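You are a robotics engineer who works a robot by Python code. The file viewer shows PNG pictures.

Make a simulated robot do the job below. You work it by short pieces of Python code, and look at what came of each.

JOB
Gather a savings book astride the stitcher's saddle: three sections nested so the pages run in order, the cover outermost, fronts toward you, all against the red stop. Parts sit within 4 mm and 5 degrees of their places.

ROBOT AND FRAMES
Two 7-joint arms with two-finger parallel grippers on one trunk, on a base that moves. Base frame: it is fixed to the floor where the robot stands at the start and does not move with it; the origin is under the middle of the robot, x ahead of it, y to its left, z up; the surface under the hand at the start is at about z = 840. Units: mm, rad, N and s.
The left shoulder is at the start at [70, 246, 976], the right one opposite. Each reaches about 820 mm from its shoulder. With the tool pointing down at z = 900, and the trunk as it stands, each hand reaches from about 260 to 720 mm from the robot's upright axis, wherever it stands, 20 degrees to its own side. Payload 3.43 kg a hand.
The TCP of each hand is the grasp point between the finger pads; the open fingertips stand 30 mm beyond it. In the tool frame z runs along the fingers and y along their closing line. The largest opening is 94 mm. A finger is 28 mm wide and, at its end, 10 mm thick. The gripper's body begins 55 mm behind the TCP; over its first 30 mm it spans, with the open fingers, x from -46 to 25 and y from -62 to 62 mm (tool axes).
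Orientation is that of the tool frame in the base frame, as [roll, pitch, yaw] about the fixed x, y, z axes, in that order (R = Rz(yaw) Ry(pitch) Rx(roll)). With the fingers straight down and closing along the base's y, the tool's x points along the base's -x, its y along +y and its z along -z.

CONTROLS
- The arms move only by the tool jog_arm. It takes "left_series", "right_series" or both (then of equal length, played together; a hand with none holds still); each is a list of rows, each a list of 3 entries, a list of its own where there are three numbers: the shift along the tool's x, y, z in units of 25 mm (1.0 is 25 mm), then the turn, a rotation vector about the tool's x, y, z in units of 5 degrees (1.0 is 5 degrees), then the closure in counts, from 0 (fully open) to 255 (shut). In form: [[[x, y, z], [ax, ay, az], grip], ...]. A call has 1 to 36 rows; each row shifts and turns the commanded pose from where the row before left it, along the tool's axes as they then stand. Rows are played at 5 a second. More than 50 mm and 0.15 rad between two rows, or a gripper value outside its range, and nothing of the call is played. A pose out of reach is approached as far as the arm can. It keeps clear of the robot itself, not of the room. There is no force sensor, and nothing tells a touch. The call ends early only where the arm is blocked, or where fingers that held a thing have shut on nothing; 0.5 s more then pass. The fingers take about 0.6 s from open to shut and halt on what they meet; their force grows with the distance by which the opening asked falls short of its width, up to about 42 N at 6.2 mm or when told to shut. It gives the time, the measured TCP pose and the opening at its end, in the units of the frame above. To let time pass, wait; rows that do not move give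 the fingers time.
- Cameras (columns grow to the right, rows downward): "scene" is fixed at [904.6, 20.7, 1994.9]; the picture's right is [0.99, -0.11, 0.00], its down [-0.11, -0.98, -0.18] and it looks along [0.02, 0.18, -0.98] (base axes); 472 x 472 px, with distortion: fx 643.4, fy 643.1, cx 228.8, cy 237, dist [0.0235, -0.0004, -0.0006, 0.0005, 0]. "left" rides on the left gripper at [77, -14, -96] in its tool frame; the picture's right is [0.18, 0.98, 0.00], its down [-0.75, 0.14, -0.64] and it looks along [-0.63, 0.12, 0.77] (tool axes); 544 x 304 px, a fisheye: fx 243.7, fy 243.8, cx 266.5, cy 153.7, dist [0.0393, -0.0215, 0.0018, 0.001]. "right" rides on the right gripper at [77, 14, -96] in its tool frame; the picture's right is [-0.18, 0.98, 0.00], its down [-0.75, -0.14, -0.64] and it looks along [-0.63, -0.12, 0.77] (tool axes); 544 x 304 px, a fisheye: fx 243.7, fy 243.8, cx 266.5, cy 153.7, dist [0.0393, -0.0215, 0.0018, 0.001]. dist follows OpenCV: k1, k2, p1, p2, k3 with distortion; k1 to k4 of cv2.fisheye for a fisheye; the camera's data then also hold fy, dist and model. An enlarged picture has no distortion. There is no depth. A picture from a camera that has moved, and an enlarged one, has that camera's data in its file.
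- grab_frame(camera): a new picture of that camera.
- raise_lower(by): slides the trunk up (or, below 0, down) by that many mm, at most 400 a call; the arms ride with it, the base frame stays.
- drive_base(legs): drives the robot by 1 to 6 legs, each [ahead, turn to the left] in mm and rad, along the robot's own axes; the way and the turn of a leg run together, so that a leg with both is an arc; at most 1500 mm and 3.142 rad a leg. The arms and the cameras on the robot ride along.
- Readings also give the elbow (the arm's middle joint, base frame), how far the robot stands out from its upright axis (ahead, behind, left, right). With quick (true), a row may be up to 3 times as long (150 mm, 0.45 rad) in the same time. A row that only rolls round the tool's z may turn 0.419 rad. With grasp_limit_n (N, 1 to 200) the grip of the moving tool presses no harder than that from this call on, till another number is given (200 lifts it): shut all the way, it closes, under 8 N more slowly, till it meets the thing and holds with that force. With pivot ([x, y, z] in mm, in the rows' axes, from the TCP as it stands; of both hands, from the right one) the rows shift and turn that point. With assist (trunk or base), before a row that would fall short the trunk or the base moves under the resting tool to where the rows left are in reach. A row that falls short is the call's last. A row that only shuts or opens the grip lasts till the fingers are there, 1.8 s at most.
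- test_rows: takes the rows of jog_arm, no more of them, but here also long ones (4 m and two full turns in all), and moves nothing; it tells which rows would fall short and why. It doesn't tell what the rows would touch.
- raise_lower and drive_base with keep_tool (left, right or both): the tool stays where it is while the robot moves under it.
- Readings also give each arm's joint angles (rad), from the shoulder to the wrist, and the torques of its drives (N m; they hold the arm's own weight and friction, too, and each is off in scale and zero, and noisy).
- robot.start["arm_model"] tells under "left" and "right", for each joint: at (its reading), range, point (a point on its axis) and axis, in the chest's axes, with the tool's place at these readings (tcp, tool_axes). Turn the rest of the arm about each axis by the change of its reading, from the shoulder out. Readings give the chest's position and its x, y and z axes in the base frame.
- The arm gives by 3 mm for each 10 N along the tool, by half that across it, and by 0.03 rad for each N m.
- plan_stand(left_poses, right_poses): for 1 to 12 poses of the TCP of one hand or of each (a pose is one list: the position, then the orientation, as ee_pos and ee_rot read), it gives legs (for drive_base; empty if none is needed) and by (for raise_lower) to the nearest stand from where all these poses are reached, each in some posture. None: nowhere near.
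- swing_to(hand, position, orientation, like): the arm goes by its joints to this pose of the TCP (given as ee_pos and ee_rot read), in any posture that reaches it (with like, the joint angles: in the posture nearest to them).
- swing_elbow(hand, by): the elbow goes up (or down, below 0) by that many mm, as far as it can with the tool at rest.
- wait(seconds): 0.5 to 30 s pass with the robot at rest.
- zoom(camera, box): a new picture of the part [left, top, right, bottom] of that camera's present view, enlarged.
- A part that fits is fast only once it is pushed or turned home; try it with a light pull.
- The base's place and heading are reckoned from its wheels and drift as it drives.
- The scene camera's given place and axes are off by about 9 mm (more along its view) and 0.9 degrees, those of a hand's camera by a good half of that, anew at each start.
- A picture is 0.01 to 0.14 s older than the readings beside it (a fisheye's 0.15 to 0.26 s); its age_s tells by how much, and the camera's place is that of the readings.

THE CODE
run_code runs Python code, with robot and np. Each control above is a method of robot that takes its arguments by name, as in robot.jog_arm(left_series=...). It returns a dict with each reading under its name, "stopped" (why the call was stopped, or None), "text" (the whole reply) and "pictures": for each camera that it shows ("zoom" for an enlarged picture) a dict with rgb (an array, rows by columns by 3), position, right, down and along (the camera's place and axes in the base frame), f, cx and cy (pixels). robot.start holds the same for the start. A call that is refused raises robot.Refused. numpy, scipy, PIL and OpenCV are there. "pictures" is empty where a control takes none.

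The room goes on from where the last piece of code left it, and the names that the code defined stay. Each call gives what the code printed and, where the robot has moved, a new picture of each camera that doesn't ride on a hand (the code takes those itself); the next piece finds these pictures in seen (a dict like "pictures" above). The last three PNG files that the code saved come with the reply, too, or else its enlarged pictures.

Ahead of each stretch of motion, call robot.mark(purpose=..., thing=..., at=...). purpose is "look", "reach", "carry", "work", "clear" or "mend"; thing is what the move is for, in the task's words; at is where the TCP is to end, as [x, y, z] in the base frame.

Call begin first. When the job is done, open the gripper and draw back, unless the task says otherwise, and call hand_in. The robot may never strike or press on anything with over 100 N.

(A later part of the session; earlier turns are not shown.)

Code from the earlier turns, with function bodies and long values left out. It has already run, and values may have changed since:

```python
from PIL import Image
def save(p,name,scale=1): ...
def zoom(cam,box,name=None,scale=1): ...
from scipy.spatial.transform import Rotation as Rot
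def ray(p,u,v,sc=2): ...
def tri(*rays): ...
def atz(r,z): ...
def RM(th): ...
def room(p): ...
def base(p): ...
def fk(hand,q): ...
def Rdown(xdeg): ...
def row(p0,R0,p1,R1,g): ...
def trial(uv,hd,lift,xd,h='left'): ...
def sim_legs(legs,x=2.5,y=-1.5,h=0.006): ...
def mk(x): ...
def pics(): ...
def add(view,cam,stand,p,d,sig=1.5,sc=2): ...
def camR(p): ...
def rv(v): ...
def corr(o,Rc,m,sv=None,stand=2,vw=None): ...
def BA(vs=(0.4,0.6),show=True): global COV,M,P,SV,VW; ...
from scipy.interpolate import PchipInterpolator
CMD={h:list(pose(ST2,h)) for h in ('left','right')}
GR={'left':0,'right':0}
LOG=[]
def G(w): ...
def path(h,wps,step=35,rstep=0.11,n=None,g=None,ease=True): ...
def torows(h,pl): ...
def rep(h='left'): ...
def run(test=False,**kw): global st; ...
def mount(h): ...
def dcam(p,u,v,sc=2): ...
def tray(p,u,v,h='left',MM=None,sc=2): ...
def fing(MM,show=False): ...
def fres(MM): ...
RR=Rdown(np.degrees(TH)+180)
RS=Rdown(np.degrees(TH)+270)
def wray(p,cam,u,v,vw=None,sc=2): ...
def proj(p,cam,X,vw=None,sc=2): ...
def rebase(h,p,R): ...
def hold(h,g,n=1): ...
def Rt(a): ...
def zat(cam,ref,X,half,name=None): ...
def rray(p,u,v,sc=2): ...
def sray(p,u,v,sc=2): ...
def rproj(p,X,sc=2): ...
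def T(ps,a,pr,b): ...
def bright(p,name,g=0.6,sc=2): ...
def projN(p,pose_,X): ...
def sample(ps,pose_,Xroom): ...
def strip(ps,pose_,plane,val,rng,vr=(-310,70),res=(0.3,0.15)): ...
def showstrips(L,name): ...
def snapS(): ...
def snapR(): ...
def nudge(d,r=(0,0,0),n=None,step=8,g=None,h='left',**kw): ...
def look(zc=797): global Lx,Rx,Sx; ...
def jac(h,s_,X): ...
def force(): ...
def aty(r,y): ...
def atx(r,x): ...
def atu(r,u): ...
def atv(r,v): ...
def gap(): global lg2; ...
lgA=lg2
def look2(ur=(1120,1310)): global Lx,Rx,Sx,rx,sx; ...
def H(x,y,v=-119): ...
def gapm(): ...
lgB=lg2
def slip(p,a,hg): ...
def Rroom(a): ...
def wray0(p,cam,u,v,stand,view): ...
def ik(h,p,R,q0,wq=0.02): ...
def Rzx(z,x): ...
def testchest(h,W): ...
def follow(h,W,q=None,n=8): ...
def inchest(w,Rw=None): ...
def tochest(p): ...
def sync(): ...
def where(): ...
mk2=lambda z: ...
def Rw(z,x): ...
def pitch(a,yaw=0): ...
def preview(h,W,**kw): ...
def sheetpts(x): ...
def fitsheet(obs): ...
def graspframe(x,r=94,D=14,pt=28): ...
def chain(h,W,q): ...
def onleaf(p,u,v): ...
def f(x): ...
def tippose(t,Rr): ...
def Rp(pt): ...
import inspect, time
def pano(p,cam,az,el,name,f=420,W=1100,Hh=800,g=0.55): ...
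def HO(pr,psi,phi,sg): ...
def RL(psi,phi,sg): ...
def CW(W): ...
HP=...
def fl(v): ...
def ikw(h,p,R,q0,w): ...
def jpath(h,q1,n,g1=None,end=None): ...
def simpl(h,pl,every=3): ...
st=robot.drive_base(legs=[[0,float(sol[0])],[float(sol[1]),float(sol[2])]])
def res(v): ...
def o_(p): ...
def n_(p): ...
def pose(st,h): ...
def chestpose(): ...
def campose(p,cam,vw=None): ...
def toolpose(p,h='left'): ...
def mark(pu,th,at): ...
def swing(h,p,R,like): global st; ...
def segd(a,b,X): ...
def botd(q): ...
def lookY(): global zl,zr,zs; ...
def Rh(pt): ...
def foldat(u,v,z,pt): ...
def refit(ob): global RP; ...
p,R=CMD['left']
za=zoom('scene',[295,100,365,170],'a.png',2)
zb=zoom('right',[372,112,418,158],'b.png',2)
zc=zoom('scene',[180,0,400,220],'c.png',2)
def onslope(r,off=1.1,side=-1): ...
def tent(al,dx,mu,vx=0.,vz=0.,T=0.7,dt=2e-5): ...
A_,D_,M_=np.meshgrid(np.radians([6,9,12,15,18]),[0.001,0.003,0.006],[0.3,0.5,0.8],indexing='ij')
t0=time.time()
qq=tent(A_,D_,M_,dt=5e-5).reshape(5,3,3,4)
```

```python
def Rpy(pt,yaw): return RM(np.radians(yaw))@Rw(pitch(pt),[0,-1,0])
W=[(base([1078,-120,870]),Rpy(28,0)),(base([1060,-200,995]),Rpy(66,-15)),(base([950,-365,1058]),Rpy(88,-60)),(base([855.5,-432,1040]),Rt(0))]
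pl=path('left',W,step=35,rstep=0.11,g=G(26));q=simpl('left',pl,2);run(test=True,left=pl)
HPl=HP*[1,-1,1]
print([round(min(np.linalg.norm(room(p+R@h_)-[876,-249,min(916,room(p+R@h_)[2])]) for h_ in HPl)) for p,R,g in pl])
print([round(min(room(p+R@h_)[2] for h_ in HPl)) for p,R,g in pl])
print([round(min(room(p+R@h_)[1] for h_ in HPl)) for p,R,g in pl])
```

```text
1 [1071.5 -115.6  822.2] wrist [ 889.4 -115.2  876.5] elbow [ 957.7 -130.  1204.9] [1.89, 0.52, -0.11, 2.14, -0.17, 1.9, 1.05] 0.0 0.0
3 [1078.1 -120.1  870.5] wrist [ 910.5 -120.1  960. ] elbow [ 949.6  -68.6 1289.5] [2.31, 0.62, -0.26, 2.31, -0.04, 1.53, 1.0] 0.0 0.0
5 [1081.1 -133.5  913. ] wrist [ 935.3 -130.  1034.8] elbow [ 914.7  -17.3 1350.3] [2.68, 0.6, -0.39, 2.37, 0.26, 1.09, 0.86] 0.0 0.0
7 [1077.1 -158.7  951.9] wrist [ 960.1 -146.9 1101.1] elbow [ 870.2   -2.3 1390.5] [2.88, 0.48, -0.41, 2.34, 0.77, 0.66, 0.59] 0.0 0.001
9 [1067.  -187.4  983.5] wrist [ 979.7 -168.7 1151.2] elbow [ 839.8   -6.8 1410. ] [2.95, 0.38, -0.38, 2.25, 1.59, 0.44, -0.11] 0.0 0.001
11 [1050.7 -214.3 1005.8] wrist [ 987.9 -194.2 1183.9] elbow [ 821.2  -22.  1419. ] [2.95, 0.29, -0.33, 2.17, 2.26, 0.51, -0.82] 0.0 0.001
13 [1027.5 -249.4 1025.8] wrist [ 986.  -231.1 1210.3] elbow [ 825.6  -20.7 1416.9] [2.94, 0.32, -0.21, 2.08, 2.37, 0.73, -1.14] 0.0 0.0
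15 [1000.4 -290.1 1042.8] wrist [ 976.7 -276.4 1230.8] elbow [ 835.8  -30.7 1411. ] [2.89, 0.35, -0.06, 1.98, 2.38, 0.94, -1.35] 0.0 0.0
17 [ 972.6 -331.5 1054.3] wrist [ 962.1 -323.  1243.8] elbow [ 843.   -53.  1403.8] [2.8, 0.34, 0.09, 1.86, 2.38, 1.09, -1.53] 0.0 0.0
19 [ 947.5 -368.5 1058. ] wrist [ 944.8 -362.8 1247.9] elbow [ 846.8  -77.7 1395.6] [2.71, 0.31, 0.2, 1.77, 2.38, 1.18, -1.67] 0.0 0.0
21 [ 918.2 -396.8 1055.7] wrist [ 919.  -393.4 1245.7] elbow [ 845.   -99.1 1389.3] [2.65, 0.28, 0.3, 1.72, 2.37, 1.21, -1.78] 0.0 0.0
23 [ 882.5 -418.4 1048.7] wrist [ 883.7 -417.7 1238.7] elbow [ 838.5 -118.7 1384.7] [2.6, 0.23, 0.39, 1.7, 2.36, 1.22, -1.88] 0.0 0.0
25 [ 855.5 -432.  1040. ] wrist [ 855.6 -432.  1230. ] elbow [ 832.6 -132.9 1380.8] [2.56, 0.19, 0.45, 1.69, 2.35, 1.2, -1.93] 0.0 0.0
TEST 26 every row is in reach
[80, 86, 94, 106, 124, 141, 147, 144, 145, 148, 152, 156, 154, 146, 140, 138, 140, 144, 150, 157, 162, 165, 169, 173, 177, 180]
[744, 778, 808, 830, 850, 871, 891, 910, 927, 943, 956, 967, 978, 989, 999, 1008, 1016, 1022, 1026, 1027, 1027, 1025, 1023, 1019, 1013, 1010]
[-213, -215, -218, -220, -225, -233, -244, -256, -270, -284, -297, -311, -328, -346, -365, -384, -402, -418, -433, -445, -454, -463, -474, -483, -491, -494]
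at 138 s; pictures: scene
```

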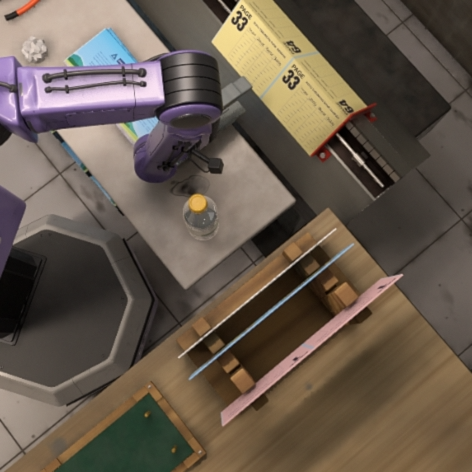

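```python
c,C=chestpose()
def jpath2(h,qs,n,g1=None,end=None):
    c,C=chestpose();q0=np.array(st[h+'_joint angles']);qs=[q0]+list(qs);w=np.ones(n);w[0]=w[-1]=0.45;out=[]
    s_=np.r_[0,np.cumsum([np.linalg.norm((qs[i+1]-qs[i])*[1.6,1.6,1.6,1.3,.6,.8,.6]) for i in range(len(qs)-1)])];f=PchipInterpolator(s_/s_[-1],np.array(qs))
    def F(q):
        p,R,_=fk(h,q);U_,_,V_=np.linalg.svd(C@R);return c+C@p,U_@V_
    p0,R0=F(q0);o0=CMD[h][0]-p0;r0=Rot.from_matrix(CMD[h][1]@R0.T).as_rotvec();p1,R1=F(qs[-1])
    o1,r1=(np.zeros(3),np.zeros(3)) if end is None else (end[0]-p1,Rot.from_matrix(end[1]@R1.T).as_rotvec())
    for t in np.cumsum(w)/w.sum():
        p,R=F(f(min(t,1)));out.append((p+o0*(1-t)+o1*t,rv(r0*(1-t)+r1*t)@R,GR[h] if g1 is None else GR[h]+(g1-GR[h])*np.clip(3*t-0.6,0,1)))
    return out
pe=base([855.5,-431,1035]);qe=ikw('left',C.T@(pe-c),C.T@Rt(0),np.array([2.65,-0.1,0.2,1.65,0.3,-1.1,1.7]),[0,0.05,0,0,0,0,0])
qa=ikw('left',C.T@(base([1075,-118,860])-c),C.T@Rpy(28,0),np.array([2.2,0.45,-0.2,2.3,-0.1,1.4,1.1]),[0,0.05,0,0,0,0,0])
qb=np.array([2.8,0.15,-0.15,2.15,0.1,0.0,1.4])
pl=jpath2('left',[qa,qb,qe],22,G(18),(pe,Rt(0)));q=simpl('left',pl,2);run(test=True,left=pl);print(qe)
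print([round(min(np.linalg.norm(room(p+R@h_)-[876,-249,min(916,room(p+R@h_)[2])]) for h_ in HPl)) for p,R,g in pl])
print([round(min(room(p+R@h_)[2] for h_ in HPl)) for p,R,g in pl])
print([round(min(room(p+R@h_)[1] for h_ in HPl)) for p,R,g in pl])
print(np.abs(np.array([[np.linalg.norm(r_[0])*25,np.linalg.norm(r_[1])*5] for r_ in torows('left',pl)])).max(0))
```

```text
1 [1073.7  -97.   810.8] wrist [ 887.4 -103.4  847.6] elbow [ 953.7 -145.8 1174. ] [1.76, 0.48, -0.1, 2.06, -0.15, 2.02, 1.03] 0.0 0.0
3 [1073.5  -86.3  837.6] wrist [892.9 -98.9 895.4] elbow [ 959.5 -116.5 1224. ] [1.97, 0.55, -0.19, 2.2, -0.13, 1.86, 1.01] 0.0 0.0
5 [1072.6 -101.7  853.4] wrist [ 901.1 -108.8  934.9] elbow [ 957.3  -83.4 1264.9] [2.18, 0.62, -0.24, 2.28, -0.09, 1.65, 1.0] 0.0 0.0
7 [1080.3 -157.4  873.4] wrist [ 920.1 -138.9  973.9] elbow [ 949.3  -51.2 1296.7] [2.38, 0.66, -0.23, 2.29, -0.03, 1.39, 0.97] 0.0 0.0
9 [1081.3 -236.8  917.8] wrist [ 940.1 -178.6 1030.8] elbow [ 931.5  -24.9 1329.2] [2.58, 0.67, -0.19, 2.26, 0.08, 1.05, 0.91] 0.0 0.0
11 [1063.7 -303.8  972.6] wrist [ 950.4 -214.7 1096.4] elbow [ 899.3  -21.  1365.9] [2.73, 0.57, -0.14, 2.22, 0.3, 0.65, 0.81] 0.0 0.0
13 [1031.4 -339.6 1007.4] wrist [ 949.  -244.1 1149.5] elbow [ 837.7  -58.  1405.8] [2.8, 0.29, -0.13, 2.17, 0.56, 0.2, 0.81] 0.0 0.0
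15 [ 994.4 -352.6 1010. ] wrist [ 941.4 -274.6 1174.9] elbow [ 776.8 -109.1 1416.2] [2.78, 0.01, -0.16, 2.11, 0.64, -0.23, 0.97] 0.0 0.0
17 [ 954.4 -378.2 1023.2] wrist [ 924.3 -323.3 1202.6] elbow [ 737.1 -138.9 1411.6] [2.77, -0.16, -0.12, 1.99, 0.63, -0.58, 1.13] 0.0 0.0
19 [ 902.4 -410.7 1036. ] wrist [ 890.5 -384.4 1223.8] elbow [ 714.4 -160.6 1401.7] [2.74, -0.26, -0.03, 1.83, 0.61, -0.91, 1.25] 0.0 0.0
21 [ 855.5 -431.  1035. ] wrist [ 855.4 -430.9 1225. ] elbow [ 706.6 -178.9 1389.5] [2.68, -0.31, 0.06, 1.7, 0.61, -1.14, 1.32] 0.0 0.0
TEST 22 every row is in reach
[ 2.7 -0.1  0.2  1.7  0.3 -1.1  1.5]
[83, 93, 100, 103, 103, 101, 101, 107, 122, 120, 116, 120, 128, 133, 132, 133, 142, 148, 154, 164, 172, 176]
[739, 760, 778, 794, 807, 813, 820, 831, 850, 874, 902, 929, 950, 964, 967, 969, 976, 985, 994, 1001, 1005, 1005]
[-208, -202, -197, -195, -198, -207, -223, -249, -279, -309, -337, -360, -377, -388, -395, -402, -413, -426, -447, -468, -486, -493]
[47.4  9.1]
at 138 s; pictures: scene
```

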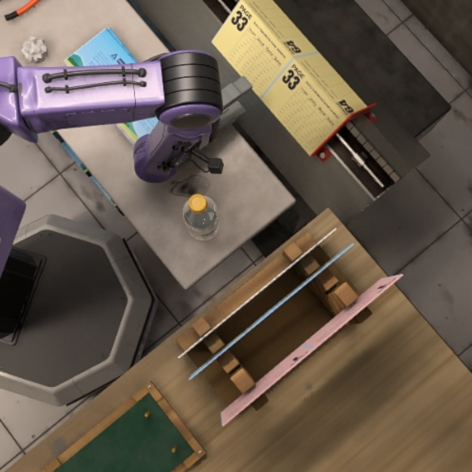

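```python
W=[(base([1076,-128,862]),pl[5][1]),(base([1075,-232,938]),pl[9][1]),(base([1030,-325,1015]),pl[13][1]),(base([955,-378,1042]),pl[17][1]),(pe,Rt(0))]
pl2=path('left',W,step=35,rstep=0.125);pl2=[(p,R,GR['left']+(G(18)-GR['left'])*np.clip((i-1)/6,0,1)) for i,(p,R,g) in enumerate(pl2)]
q=simpl('left',pl2,2)
d=[round(min(np.linalg.norm(room(p+R@h_)-[876,-249,min(916,room(p+R@h_)[2])]) for h_ in HPl)) for p,R,g in pl2];print(d)
if abs(q[4])<1.0 and min(d)>75:
    mark('reach','white section (pages 17-80) in the rack',base([855.5,-432,990.5]))
    run(left=pl2)
    zl=zoom('left',[195,0,355,230]);bright(zl,'l.png',0.7,2)
    zb=zoom('right',[320,40,400,150],'b.png',2);zs=zoom('scene',[160,200,380,420],'a.png',2)
```

```text
1 [1071.2 -118.8  829.7] wrist [ 891.5 -125.   891.1] elbow [ 958.5 -121.1 1220.1] [1.95, 0.55, -0.1, 2.16, -0.1, 1.84, 0.99] 0.0 0.0
3 [1079.1 -141.1  880.2] wrist [ 912.3 -142.3  971.1] elbow [ 948.3  -61.4 1295. ] [2.35, 0.64, -0.21, 2.3, 0.03, 1.51, 0.9] 0.0 0.0
5 [1080.7 -201.2  918.2] wrist [ 928.9 -163.2 1025.9] elbow [ 932.8  -17.1 1328.2] [2.6, 0.69, -0.23, 2.32, 0.08, 1.2, 0.86] 0.0 0.0
7 [1067.8 -250.5  954.1] wrist [ 935.2 -181.2 1071.2] elbow [ 913.9    2.7 1351.3] [2.75, 0.67, -0.21, 2.32, 0.18, 0.92, 0.79] 0.0 0.0
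9 [1049.2 -291.8  991. ] wrist [ 941.9 -202.3 1119.8] elbow [ 881.4   -1.5 1382. ] [2.86, 0.55, -0.18, 2.29, 0.41, 0.57, 0.7] 0.0 0.0
11 [1028.4 -327.3 1016.2] wrist [ 947.8 -231.9 1159.4] elbow [ 831.5  -43.4 1411.7] [2.86, 0.3, -0.16, 2.21, 0.65, 0.17, 0.72] 0.0 0.0
13 [1002.1 -351.2 1031.4] wrist [ 944.4 -266.4 1191.4] elbow [ 769.8  -96.9 1422.7] [2.84, 0.01, -0.18, 2.12, 0.73, -0.23, 0.9] 0.0 0.0
15 [ 969.8 -369.3 1040.9] wrist [ 932.1 -305.1 1215.7] elbow [ 730.6 -128.1 1417.8] [2.82, -0.16, -0.17, 2.02, 0.71, -0.55, 1.07] 0.0 0.0
17 [ 933.3 -391.  1041.9] wrist [ 912.9 -348.9 1226. ] elbow [ 714.7 -148.7 1408.7] [2.78, -0.24, -0.11, 1.91, 0.68, -0.79, 1.17] 0.0 0.0
19 [ 890.2 -413.9 1039.7] wrist [ 883.2 -395.7 1228.7] elbow [ 704.3 -167.3 1397.8] [2.73, -0.3, -0.03, 1.79, 0.66, -1.01, 1.24] 0.0 0.0
21 [ 855.5 -431.  1035. ] wrist [ 855.4 -431.  1225. ] elbow [ 698.7 -182.2 1387.2] [2.69, -0.34, 0.04, 1.7, 0.66, -1.15, 1.29] 0.0 0.0
[80, 88, 95, 106, 121, 126, 116, 110, 110, 116, 125, 134, 142, 150, 159, 160, 158, 158, 161, 166, 172, 176]
left t 143.3 room [ 855.5 -431.1 1034. ] err [ 0.  -0.1 -1. ] rot err mrad [0.6 4.  0.4] w 18.4 q [2.676, -0.192, 0.14, 1.702, 0.438, -1.119, 1.426] chest z 1155.3
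at 143 s; pictures: scene, l.png, b.png, a.png
```

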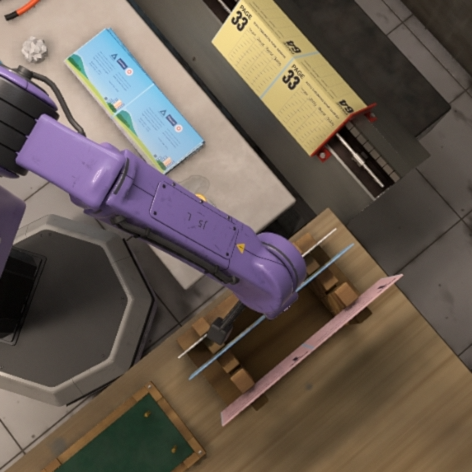

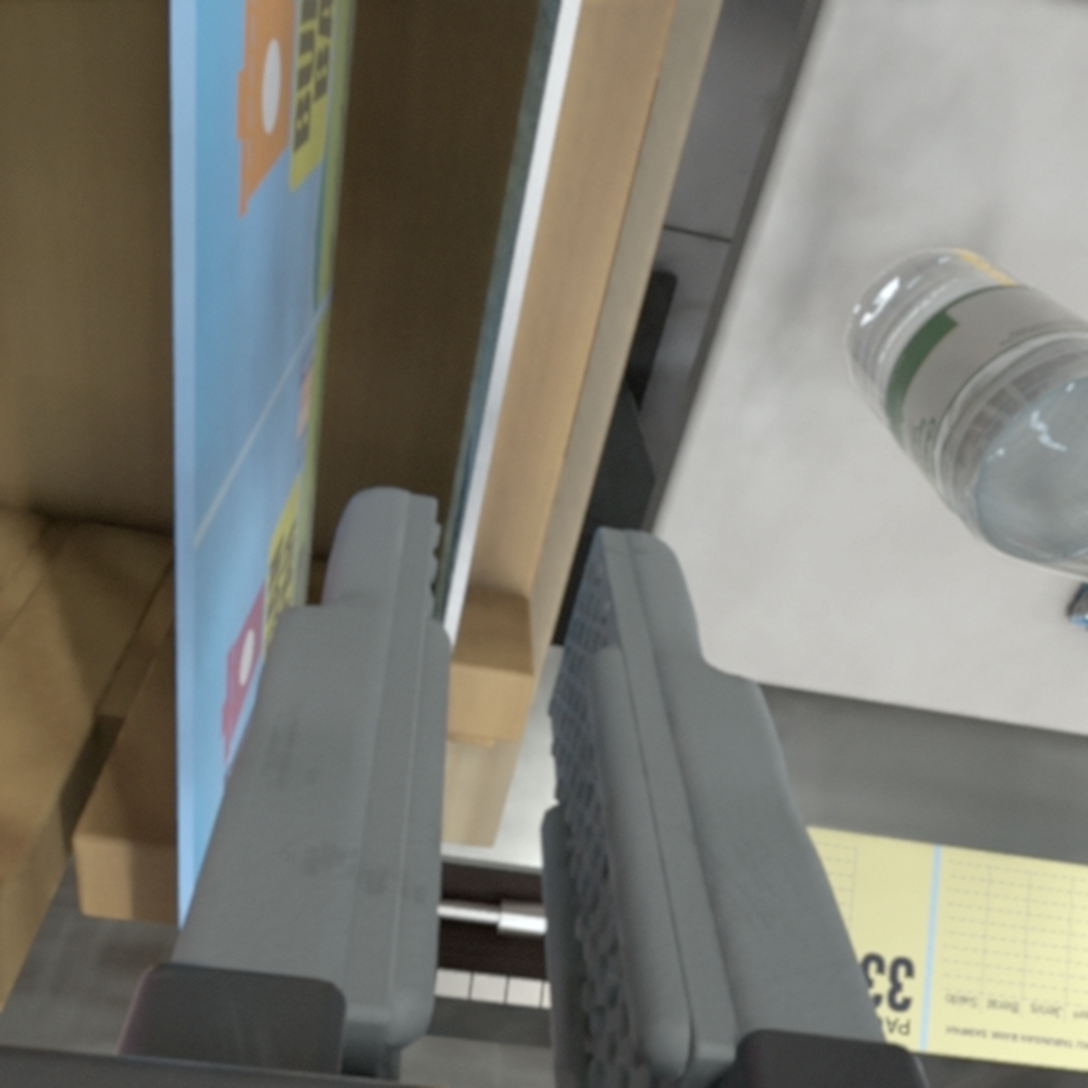

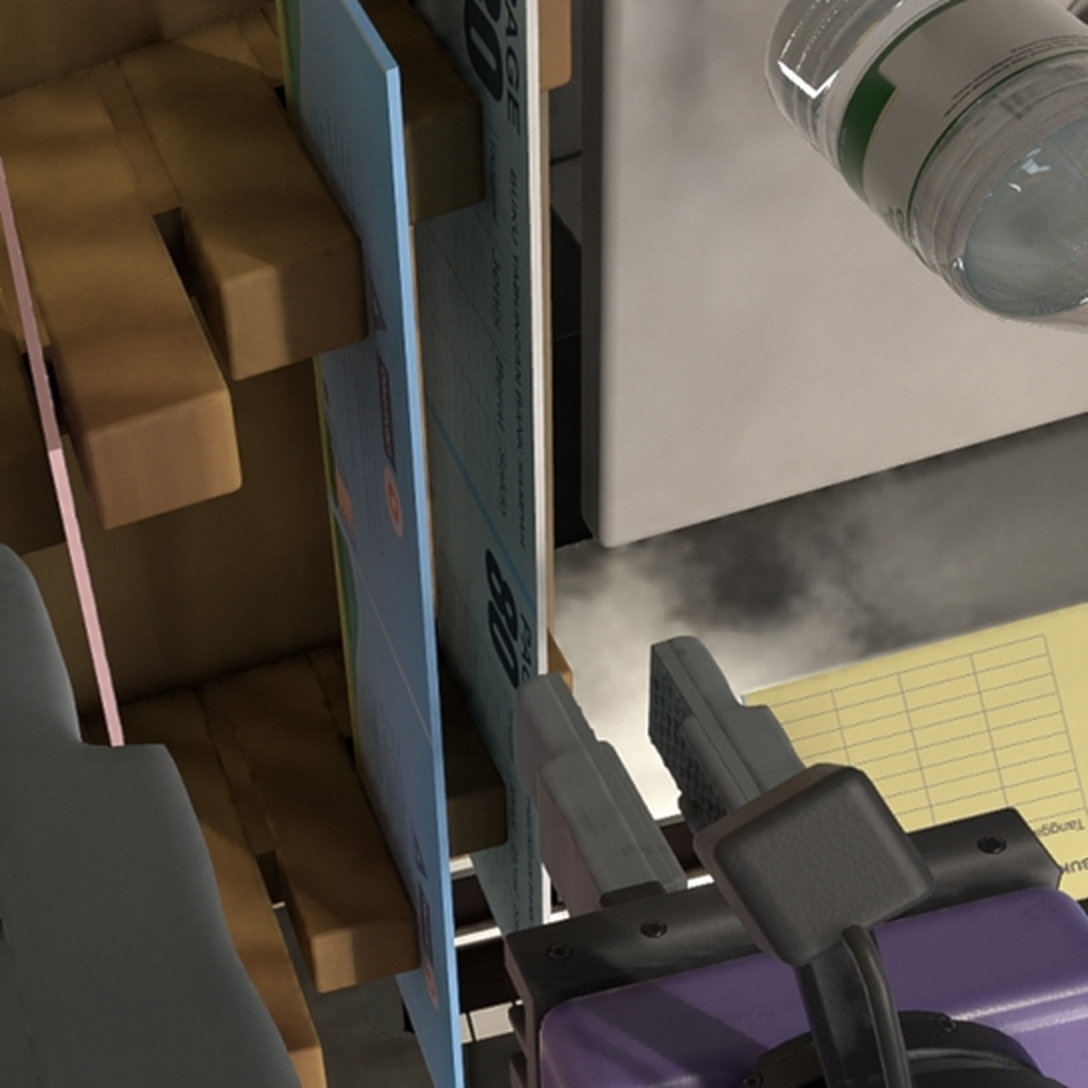

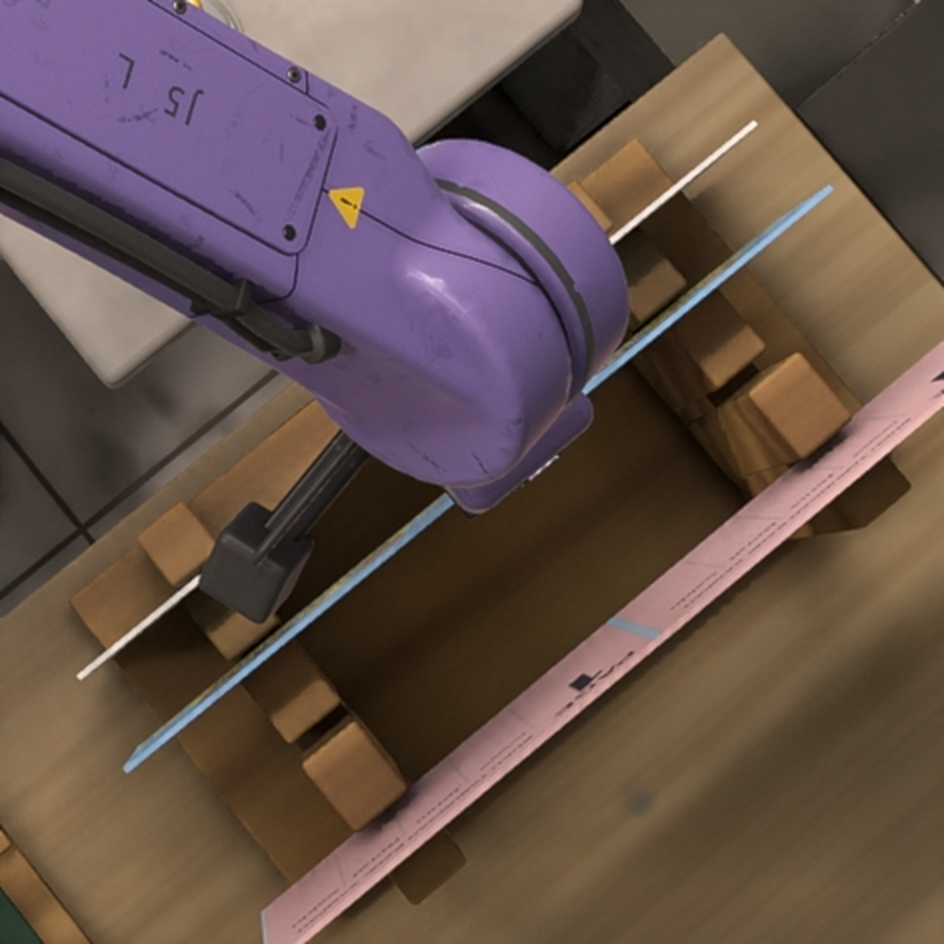

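```python
def tz(p,uv,z): o,d=tray(p,*uv);return o+d*(z-o[2])/d[2]
def tx(p,uv,x): o,d=tray(p,*uv);return o+d*(x-o[0])/d[0]
print('white',[tz(zl,uv,63.2) for uv in [(569,5),(510,300),(455,600)]])
print('blue',[tz(zl,uv,22.6) for uv in [(182,5),(184,500),(186,900),(195,545)]])
print('tips',tx(zl,(436,499),13),tx(zl,(598,529),13))
print('tips by right cam',atu(rray(zb,557,673),842.5),atu(rray(zb,652,645),842.5),'far corner',atu(rray(zb,649,738),868.5))
print('checks',room(atz(rray(zb,393,70),1011.4)),room(atz(rray(zb,56,450),1091.3)),room(atz(rray(zb,536,618),970.8)),room(atz(rray(zb,541,618),970.8)))
print('scene',room(atz(sray(zs,79,679),970.8)),room(atz(sray(zs,756,123),970.8)))
```

```text
white [array([62.4, -2.5, 63.2]), array([28. , -3. , 63.2]), array([-22.1,  -2.9,  63.2])]
blue [array([ 57.3, -39.2,  22.6]), array([  9.5, -39.5,  22.6]), array([-61.5, -39.9,  22.6]), array([  3.7, -38.2,  22.6])]
tips [ 13.  -10.   26.9] [13.  10.5 26.3]
tips by right cam [ 842.5 -440.5 1007.7] [ 842.5 -419.3 1007. ] far corner [ 868.5 -420.1 1009.2]
checks [ 690.6 -469.1 1011.4] [ 695.1 -544.2 1091.3] [ 855.4 -434.1  970.8] [ 855.8 -432.9  970.8]
scene [ 694.4 -433.1  970.8] [1016.4 -432.9  970.8]
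at 143 s; pictures: none, as the robot has not moved
```

```python
run(left=path('left',[(base([855.7,-431.3,991.3]),Rt(0))],step=14,g=G(15)))
zl=zoom('left',[235,40,325,130]);bright(zl,'l.png',0.7,2)
zb=zoom('right',[345,80,385,120],'b.png',2)
```

```text
left t 144.7 room [ 854.8 -432.1  991. ] err [-0.9 -0.8 -0.3] rot err mrad [1.6 2.  2.4] w 15.8 q [2.588, -0.19, 0.147, 1.719, 0.375, -0.993, 1.405] chest z 1155.3
at 145 s; pictures: scene, l.png, b.png
```

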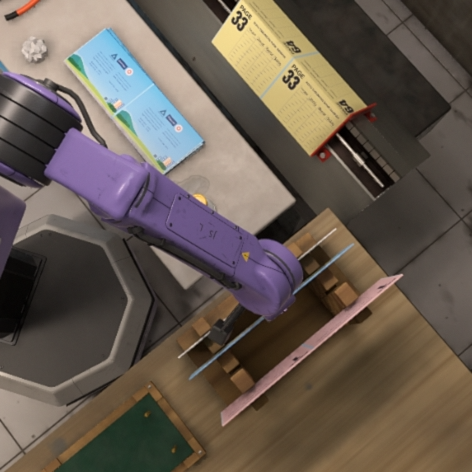

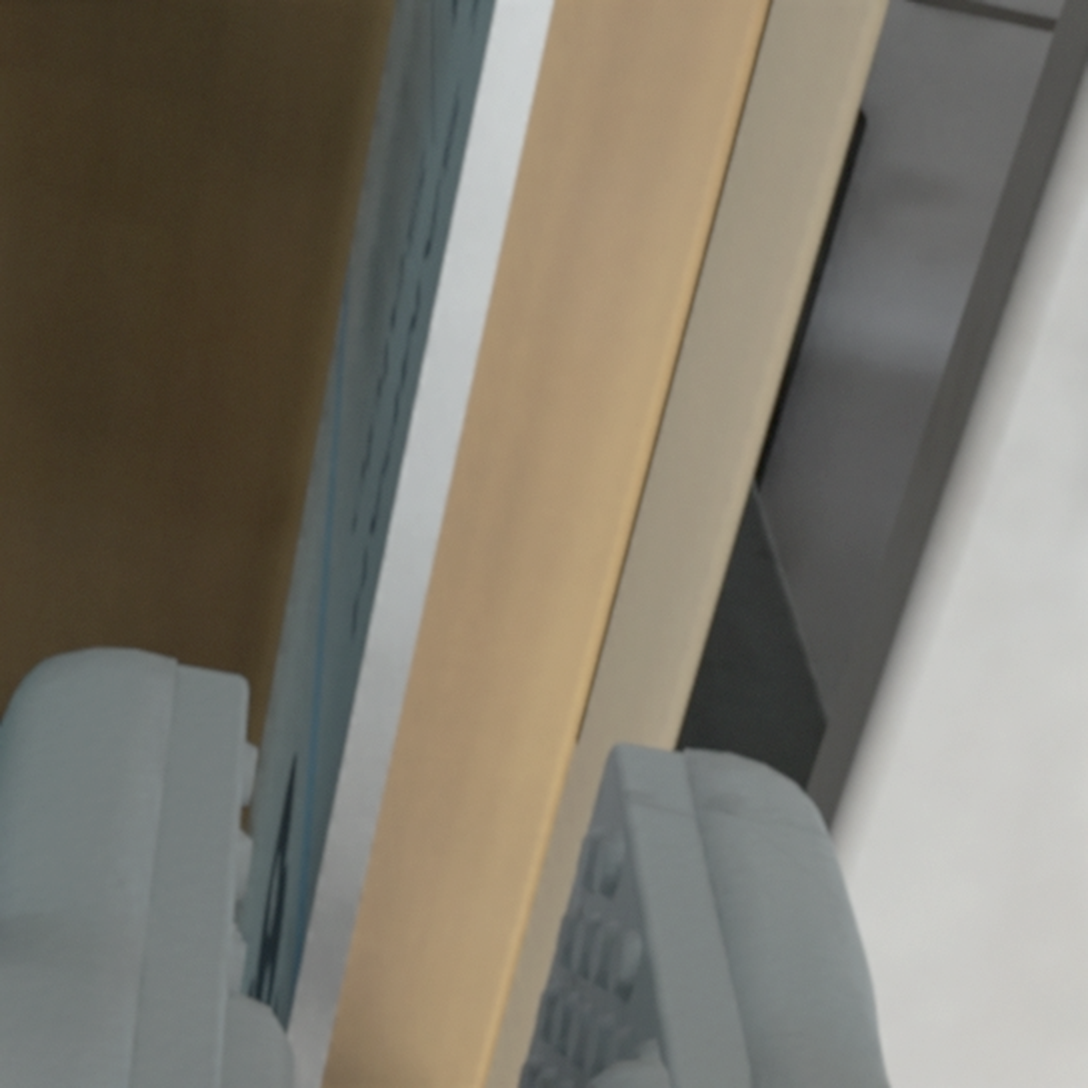

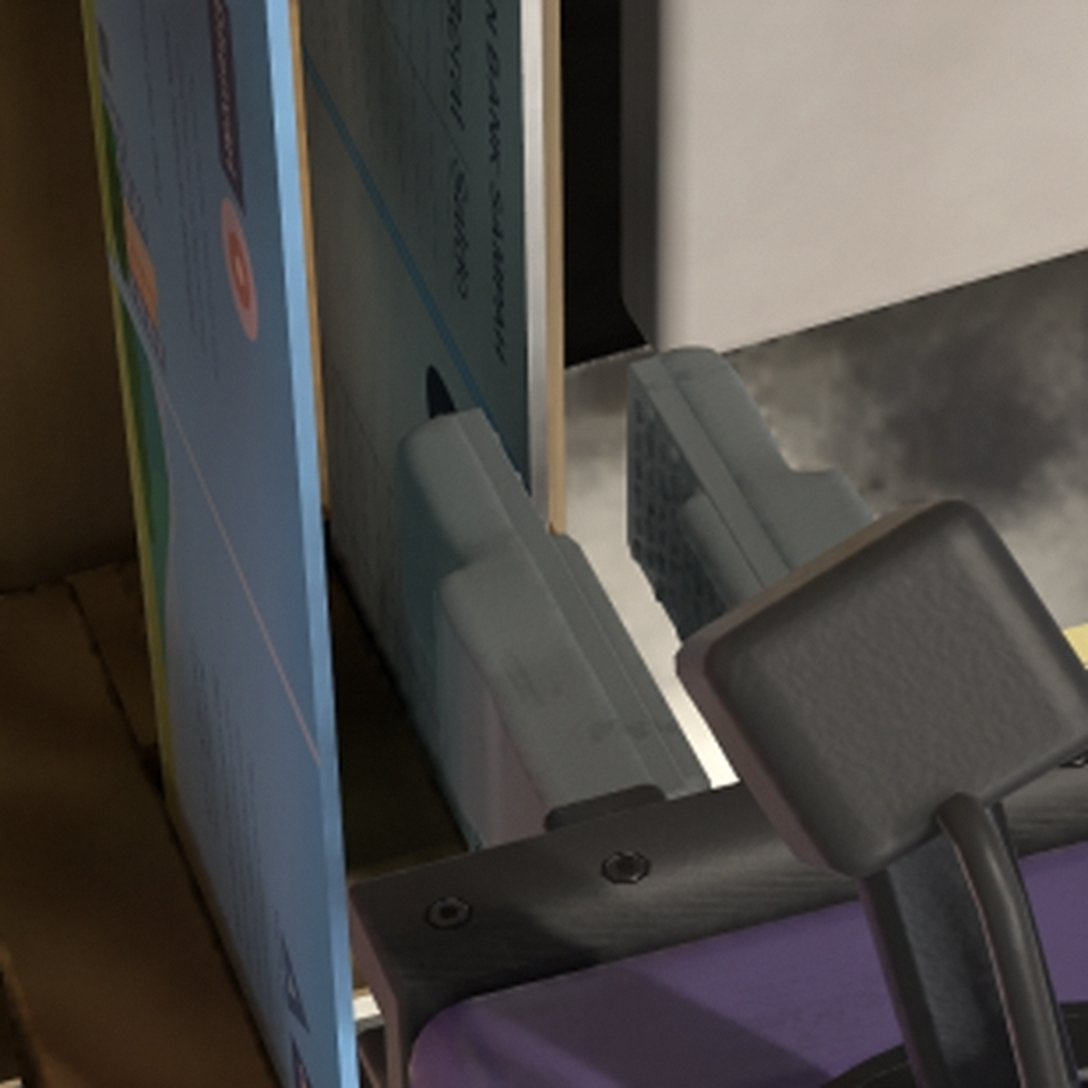

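```python
print('white',[tz(zl,uv,20.2) for uv in [(494,5),(554,5),(294,1000),(341,1000)]],'stripe',tz(zl,(297,985),20.2))
ta,tb=atu(rray(zb,481,407),855.3-13),atu(rray(zb,630,364),855.3-13);print('tips by right cam',ta,tb)
assert 962.5<ta[2]<966.5
run(left=hold('left',250,1))
zl=zoom('left',[235,40,325,130]);bright(zl,'l.png',0.7,2)
zb=zoom('right',[345,80,385,120],'b.png',2)
```

```text
white [array([44.4, -3.9, 20.2]), array([44.9, -1.6, 20.2]), array([ 0.2, -4. , 20.2]), array([ 0.6, -1.8, 20.2])] stripe [ 1.1 -4.  20.2]
tips by right cam [ 842.3 -438.2  965.9] [ 842.3 -420.8  965.8]
left t 145.2 room [ 856.2 -431.3  992.1] err [0.5 0.  0.8] rot err mrad [1.6 2.  1.4] w 1.7 q [2.588, -0.188, 0.145, 1.721, 0.375, -0.993, 1.403] chest z 1155.3
at 145 s; pictures: scene, l.png, b.png
```

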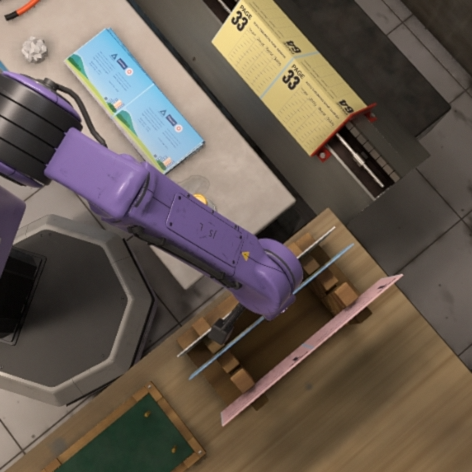

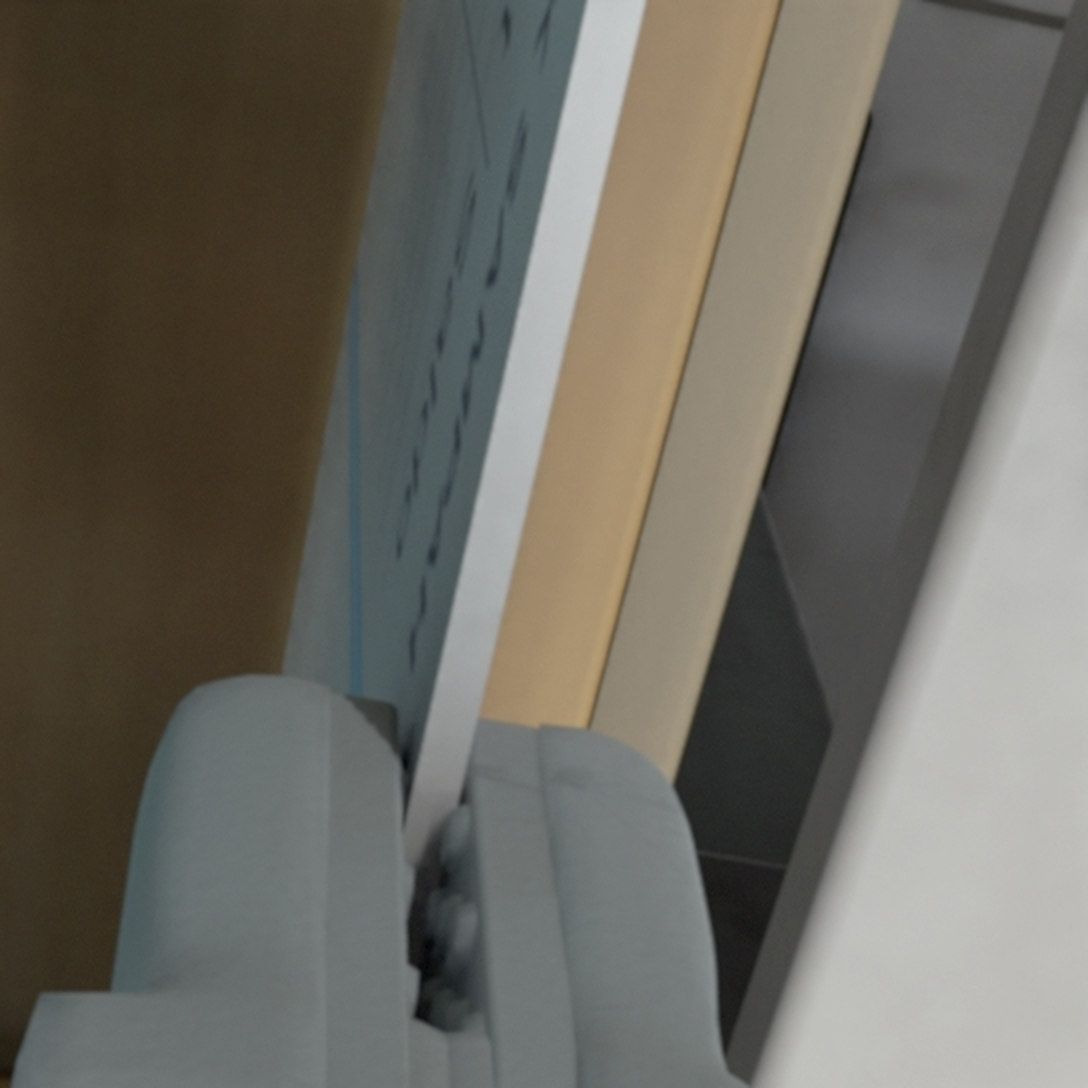

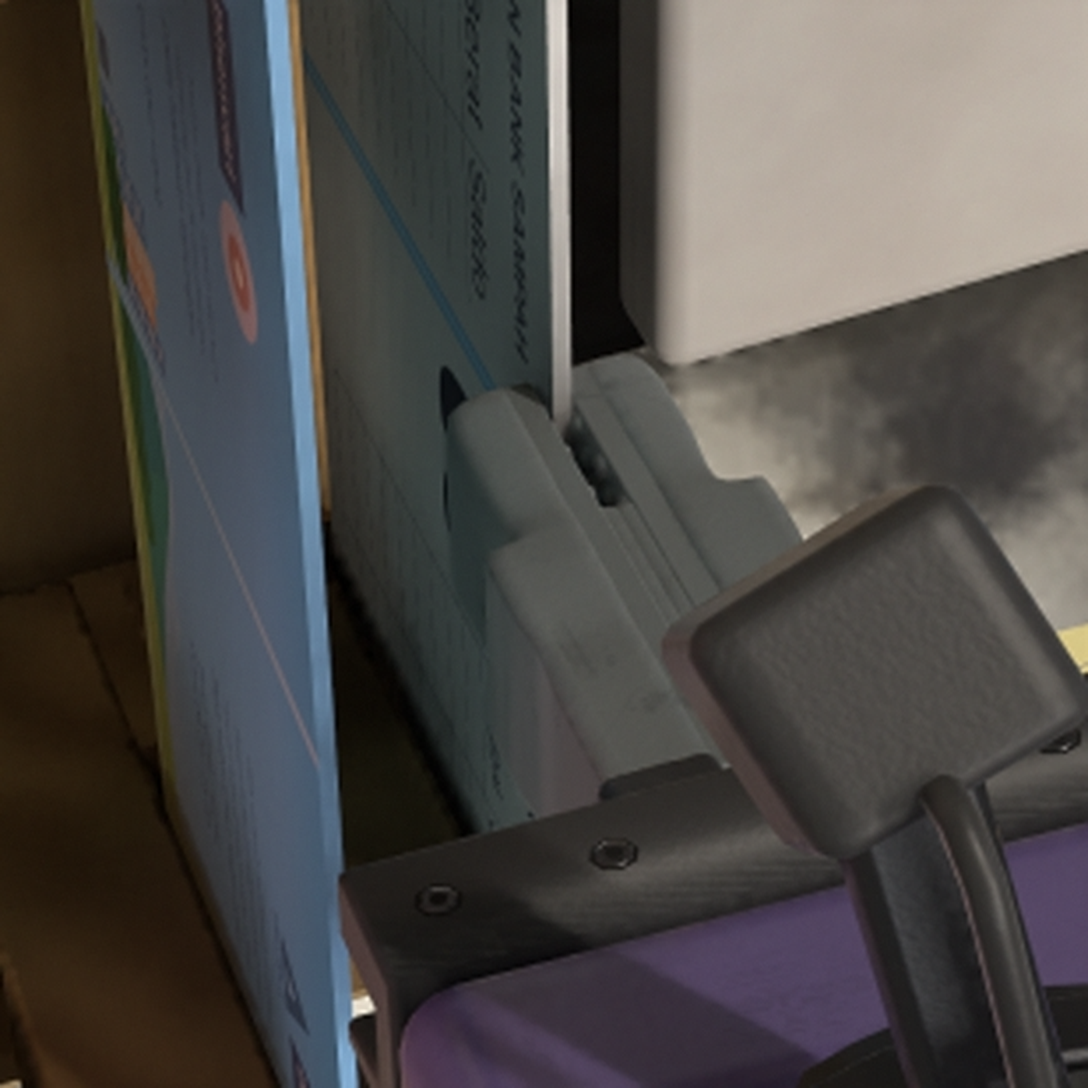

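```python
lgW=zoom('left',[252,85,294,127])
def side(ps,name,g=0.5):
    Image.fromarray(np.hstack([(255*(p['rgb']/255.)**g).astype(np.uint8) for p in ps])).save(name)
for k in ['lg','lg2','lgA','lgB']: print(k,type(globals()[k]),globals()[k]['rgb'].shape,globals()[k]['f'],room(globals()[k]['position']))
side([lgA,lgB,lgW],'a.png')
```

```text
lg <class 'dict'> (544, 544, 3) 1550.7 [1036.3 -187.1  932.6]
lg2 <class 'dict'> (544, 544, 3) 2029.4 [1228.8 -197.2  949.3]
lgA <class 'dict'> (544, 544, 3) 2029.4 [1034.2 -187.6  932.6]
lgB <class 'dict'> (544, 544, 3) 2029.4 [1227.8 -195.8 1003.4]
at 145 s; pictures: a.png
```

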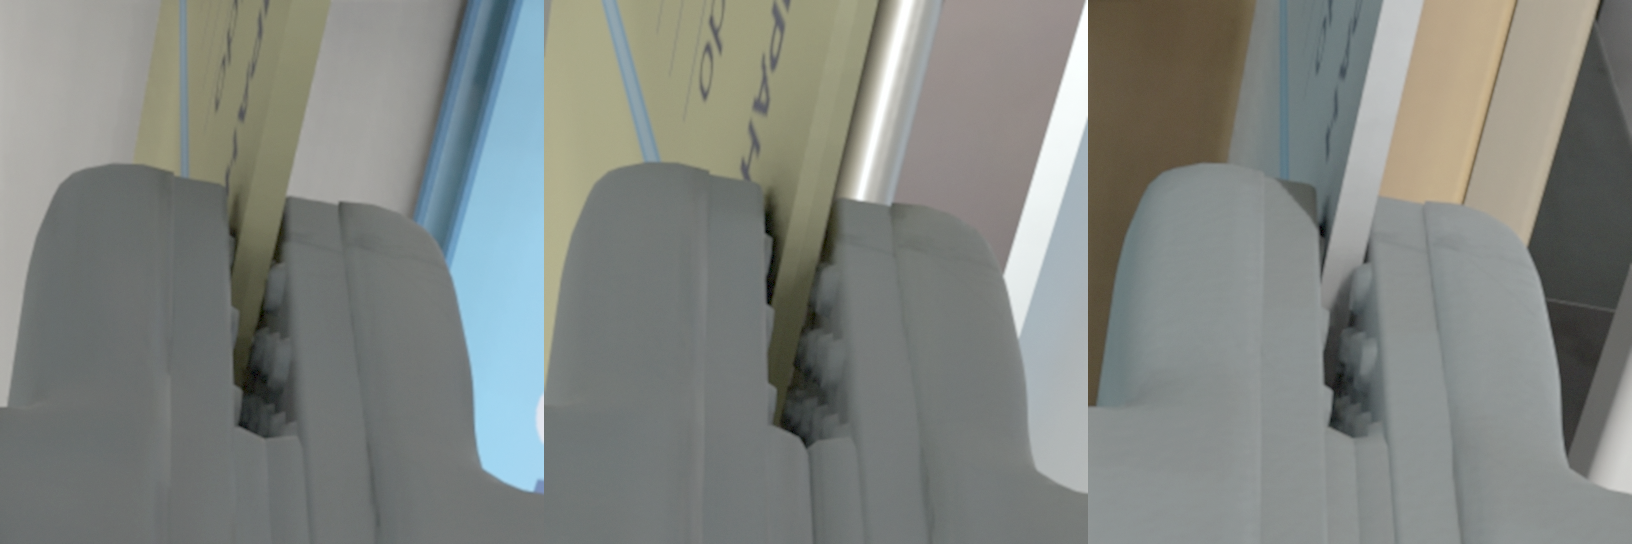

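```python
mark('carry','white section (pages 17-80) onto the saddle',base([1214,-119,900]))
zb0=zoom('right',[335,20,365,50])
nudge([0,0,20],step=9)
lgW2=zoom('left',[252,85,294,127]);zb1=zoom('right',[335,20,365,50]);side([lgW,lgW2],'a.png');side([zb0,zb1],'b.png',0.8)
zs=zoom('scene',[160,200,380,420],'c.png',2)
```

```text
left t 146.5 room [ 856.9 -430.6 1010. ] err [ 1.2  0.7 -1.3] rot err mrad [1.6 2.  3.4] w 2.1 q [2.627, -0.183, 0.15, 1.71, 0.389, -1.049, 1.424] chest z 1155.2
at 146 s; pictures: scene, a.png, b.png, c.png
```

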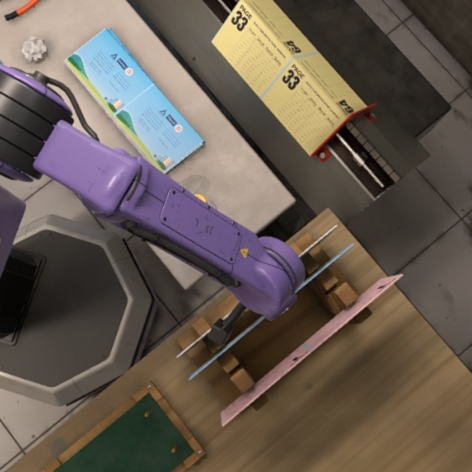

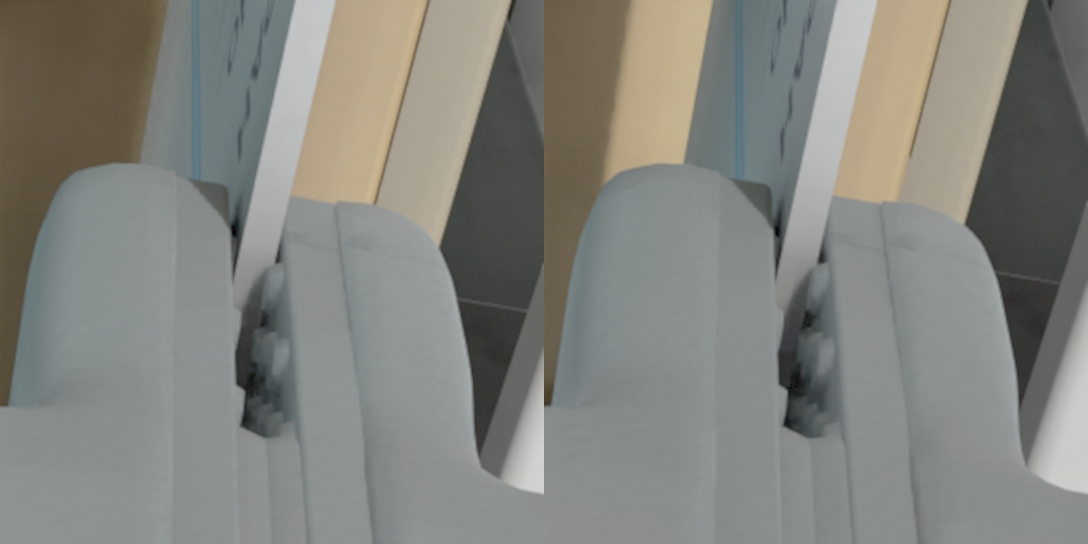

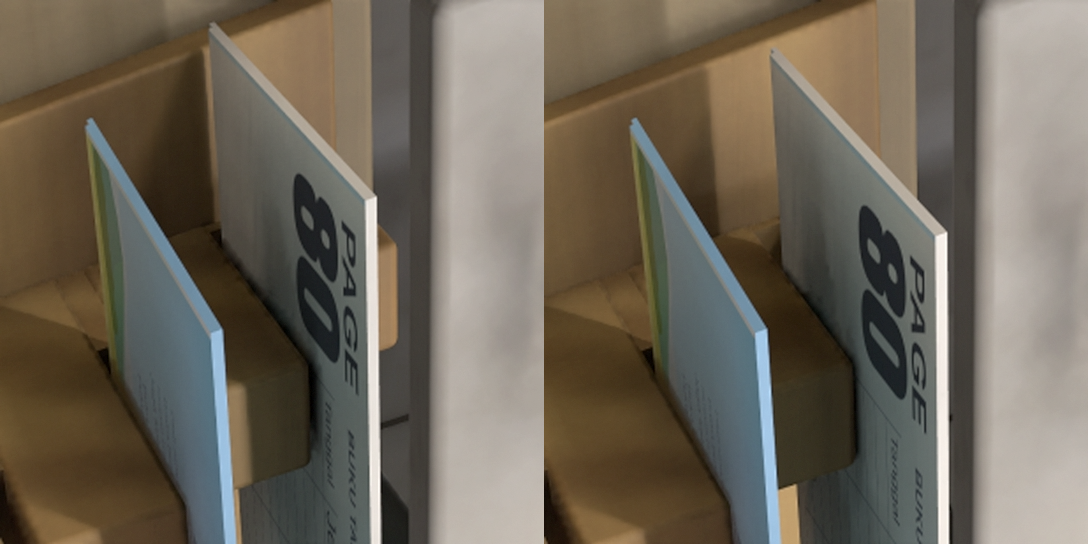

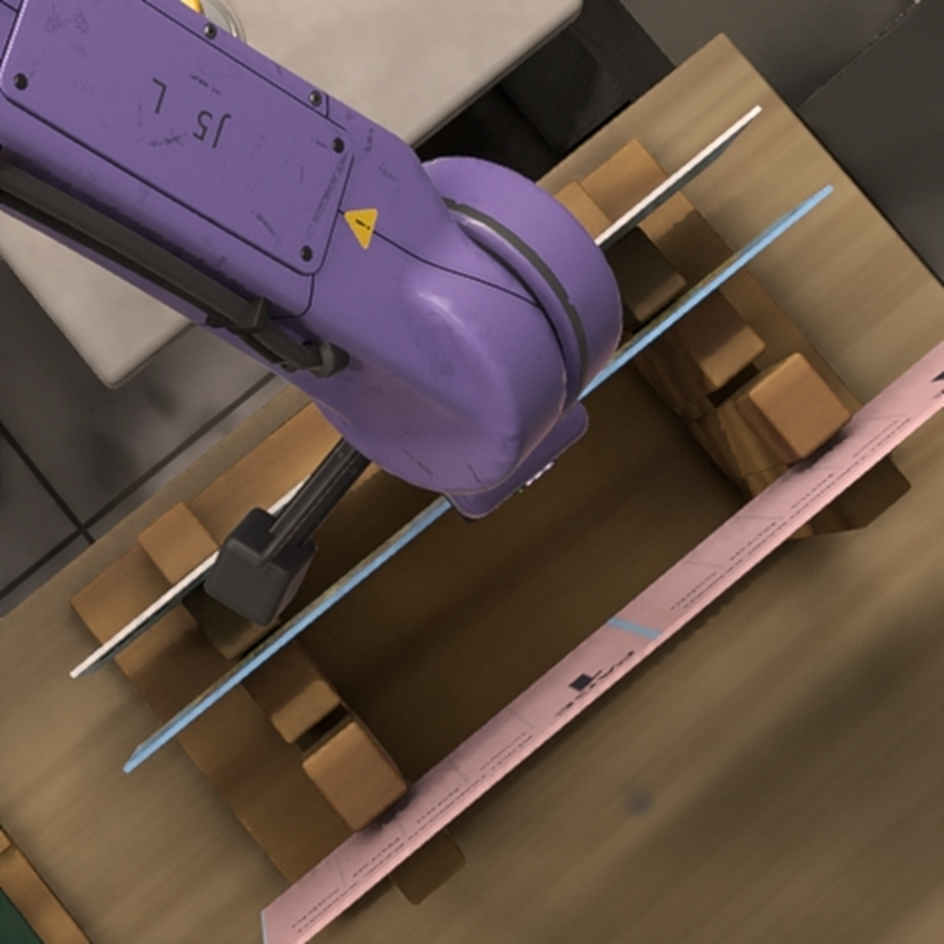

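```python
def clear(pl,others):
    out={}
    for p,R,g in pl:
        E=np.array([room(p+R@[x,0,134]) for x in np.linspace(-161,161,33)])
        d={'bottle':min(max(np.hypot(e[0]-876,e[1]+249)-33,e[2]-916) for e in E),
           'stop':min(max(abs(e[1]+281.5)-2,e[2]-(828.3-abs(e[0]-1213.7))) for e in E),
           'saddle':min(e[2]-(802-abs(e[0]-1213.7)) for e in E)}
        for k,(v,z) in others.items(): d[k]=min(max(abs(e[1]-v),e[2]-z,e[0]-1017,690-e[0]) for e in E)
        for k in d: out[k]=round(min(out.get(k,999),d[k]),1)
    return out
W=[(base([855.7,-431.3,1048]),Rt(0)),(base([872,-424,1082]),Rt(1)),(base([975,-385,1095]),Rt(15)),(base([1105,-280,1085]),Rt(50)),(base([1185,-160,1025]),Rt(83)),(base([1204,-114,965]),Rt(90)),(base([1206,-114,940]),Rt(90))]
pl=path('left',W,step=24,rstep=0.075);q=simpl('left',pl,3);cl=clear(pl,{'blue':(-469,1012),'pink':(-544,1092)});print(len(pl),cl)
if cl['bottle']>25 and cl['stop']>3 and cl['blue']>25:
    run(left=pl)
    lgW3=zoom('left',[252,85,294,127]);side([lgW,lgW3],'a.png')
    zs=zoom('scene',[200,0,400,200],'c.png',2);zr=zoom('right',[365,90,495,190],'b.png',2)
```

```text
2 [ 860.7 -429.  1067.2] wrist [ 860.6 -429.  1257.2] elbow [ 737.1 -153.3 1403.7] [2.72, -0.16, 0.15, 1.67, 0.42, -1.21, 1.48] 0.0 0.0
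5 [ 911.5 -410.7 1090.7] wrist [ 911.4 -410.7 1280.7] elbow [ 756.1 -141.1 1406.9] [2.72, -0.09, 0.06, 1.62, 0.42, -1.29, 1.5] 0.0 0.0
8 [ 977.3 -383.6 1095. ] wrist [ 977.2 -383.5 1285. ] elbow [ 782.8 -136.  1402. ] [2.68, -0.01, -0.08, 1.56, 0.42, -1.33, 1.54] 0.0 0.0
11 [1027.7 -351.2 1093.5] wrist [1027.6 -351.2 1283.5] elbow [ 802.5 -129.8 1397.7] [2.66, 0.04, -0.19, 1.52, 0.43, -1.34, 1.61] 0.0 0.0
14 [1073.6 -315.7 1089.7] wrist [1073.5 -315.7 1279.7] elbow [ 821.5 -124.1 1391.6] [2.63, 0.1, -0.3, 1.48, 0.45, -1.35, 1.71] 0.0 0.0
17 [1109.  -274.1 1084.1] wrist [1108.9 -274.1 1274.1] elbow [ 836.  -115.1 1387.9] [2.62, 0.15, -0.41, 1.47, 0.47, -1.34, 1.8] 0.0 0.0
20 [1139.5 -228.8 1069.4] wrist [1139.4 -228.9 1259.4] elbow [ 851.6 -106.7 1381.9] [2.6, 0.2, -0.52, 1.47, 0.49, -1.31, 1.89] 0.0 0.0
23 [1168.7 -184.9 1044.1] wrist [1168.6 -184.9 1234.1] elbow [ 873.1  -99.9 1368.9] [2.55, 0.27, -0.61, 1.44, 0.51, -1.26, 1.96] 0.0 0.0
26 [1194.  -141.9 1009.1] wrist [1193.9 -141.9 1199.1] elbow [ 898.4  -90.5 1349.9] [2.48, 0.36, -0.67, 1.41, 0.52, -1.2, 1.99] 0.0 0.0
29 [1205.1 -113.6  950.5] wrist [1205.  -113.7 1140.5] elbow [ 924.   -85.3 1322.1] [2.38, 0.46, -0.67, 1.39, 0.51, -1.07, 1.94] 0.0 0.0
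30 [1206. -114.  940.] wrist [1205.9 -114.1 1130. ] elbow [ 927.9  -86.4 1316.1] [2.36, 0.47, -0.65, 1.38, 0.51, -1.05, 1.93] 0.0 0.0
31 {'bottle': np.float64(122.6), 'stop': np.float64(4.5), 'saddle': np.float64(11.7), 'blue': np.float64(37.7), 'pink': np.float64(112.7)}
left t 153.3 room [1206.9 -114.1  938.6] err [ 0.9 -0.1 -1.4] rot err mrad [-1.  -1.6 -1.4] w 2.1 q [2.351, 0.459, -0.667, 1.386, 0.532, -1.049, 1.909] chest z 1155.3
at 153 s; pictures: scene, a.png, c.png, b.png
```

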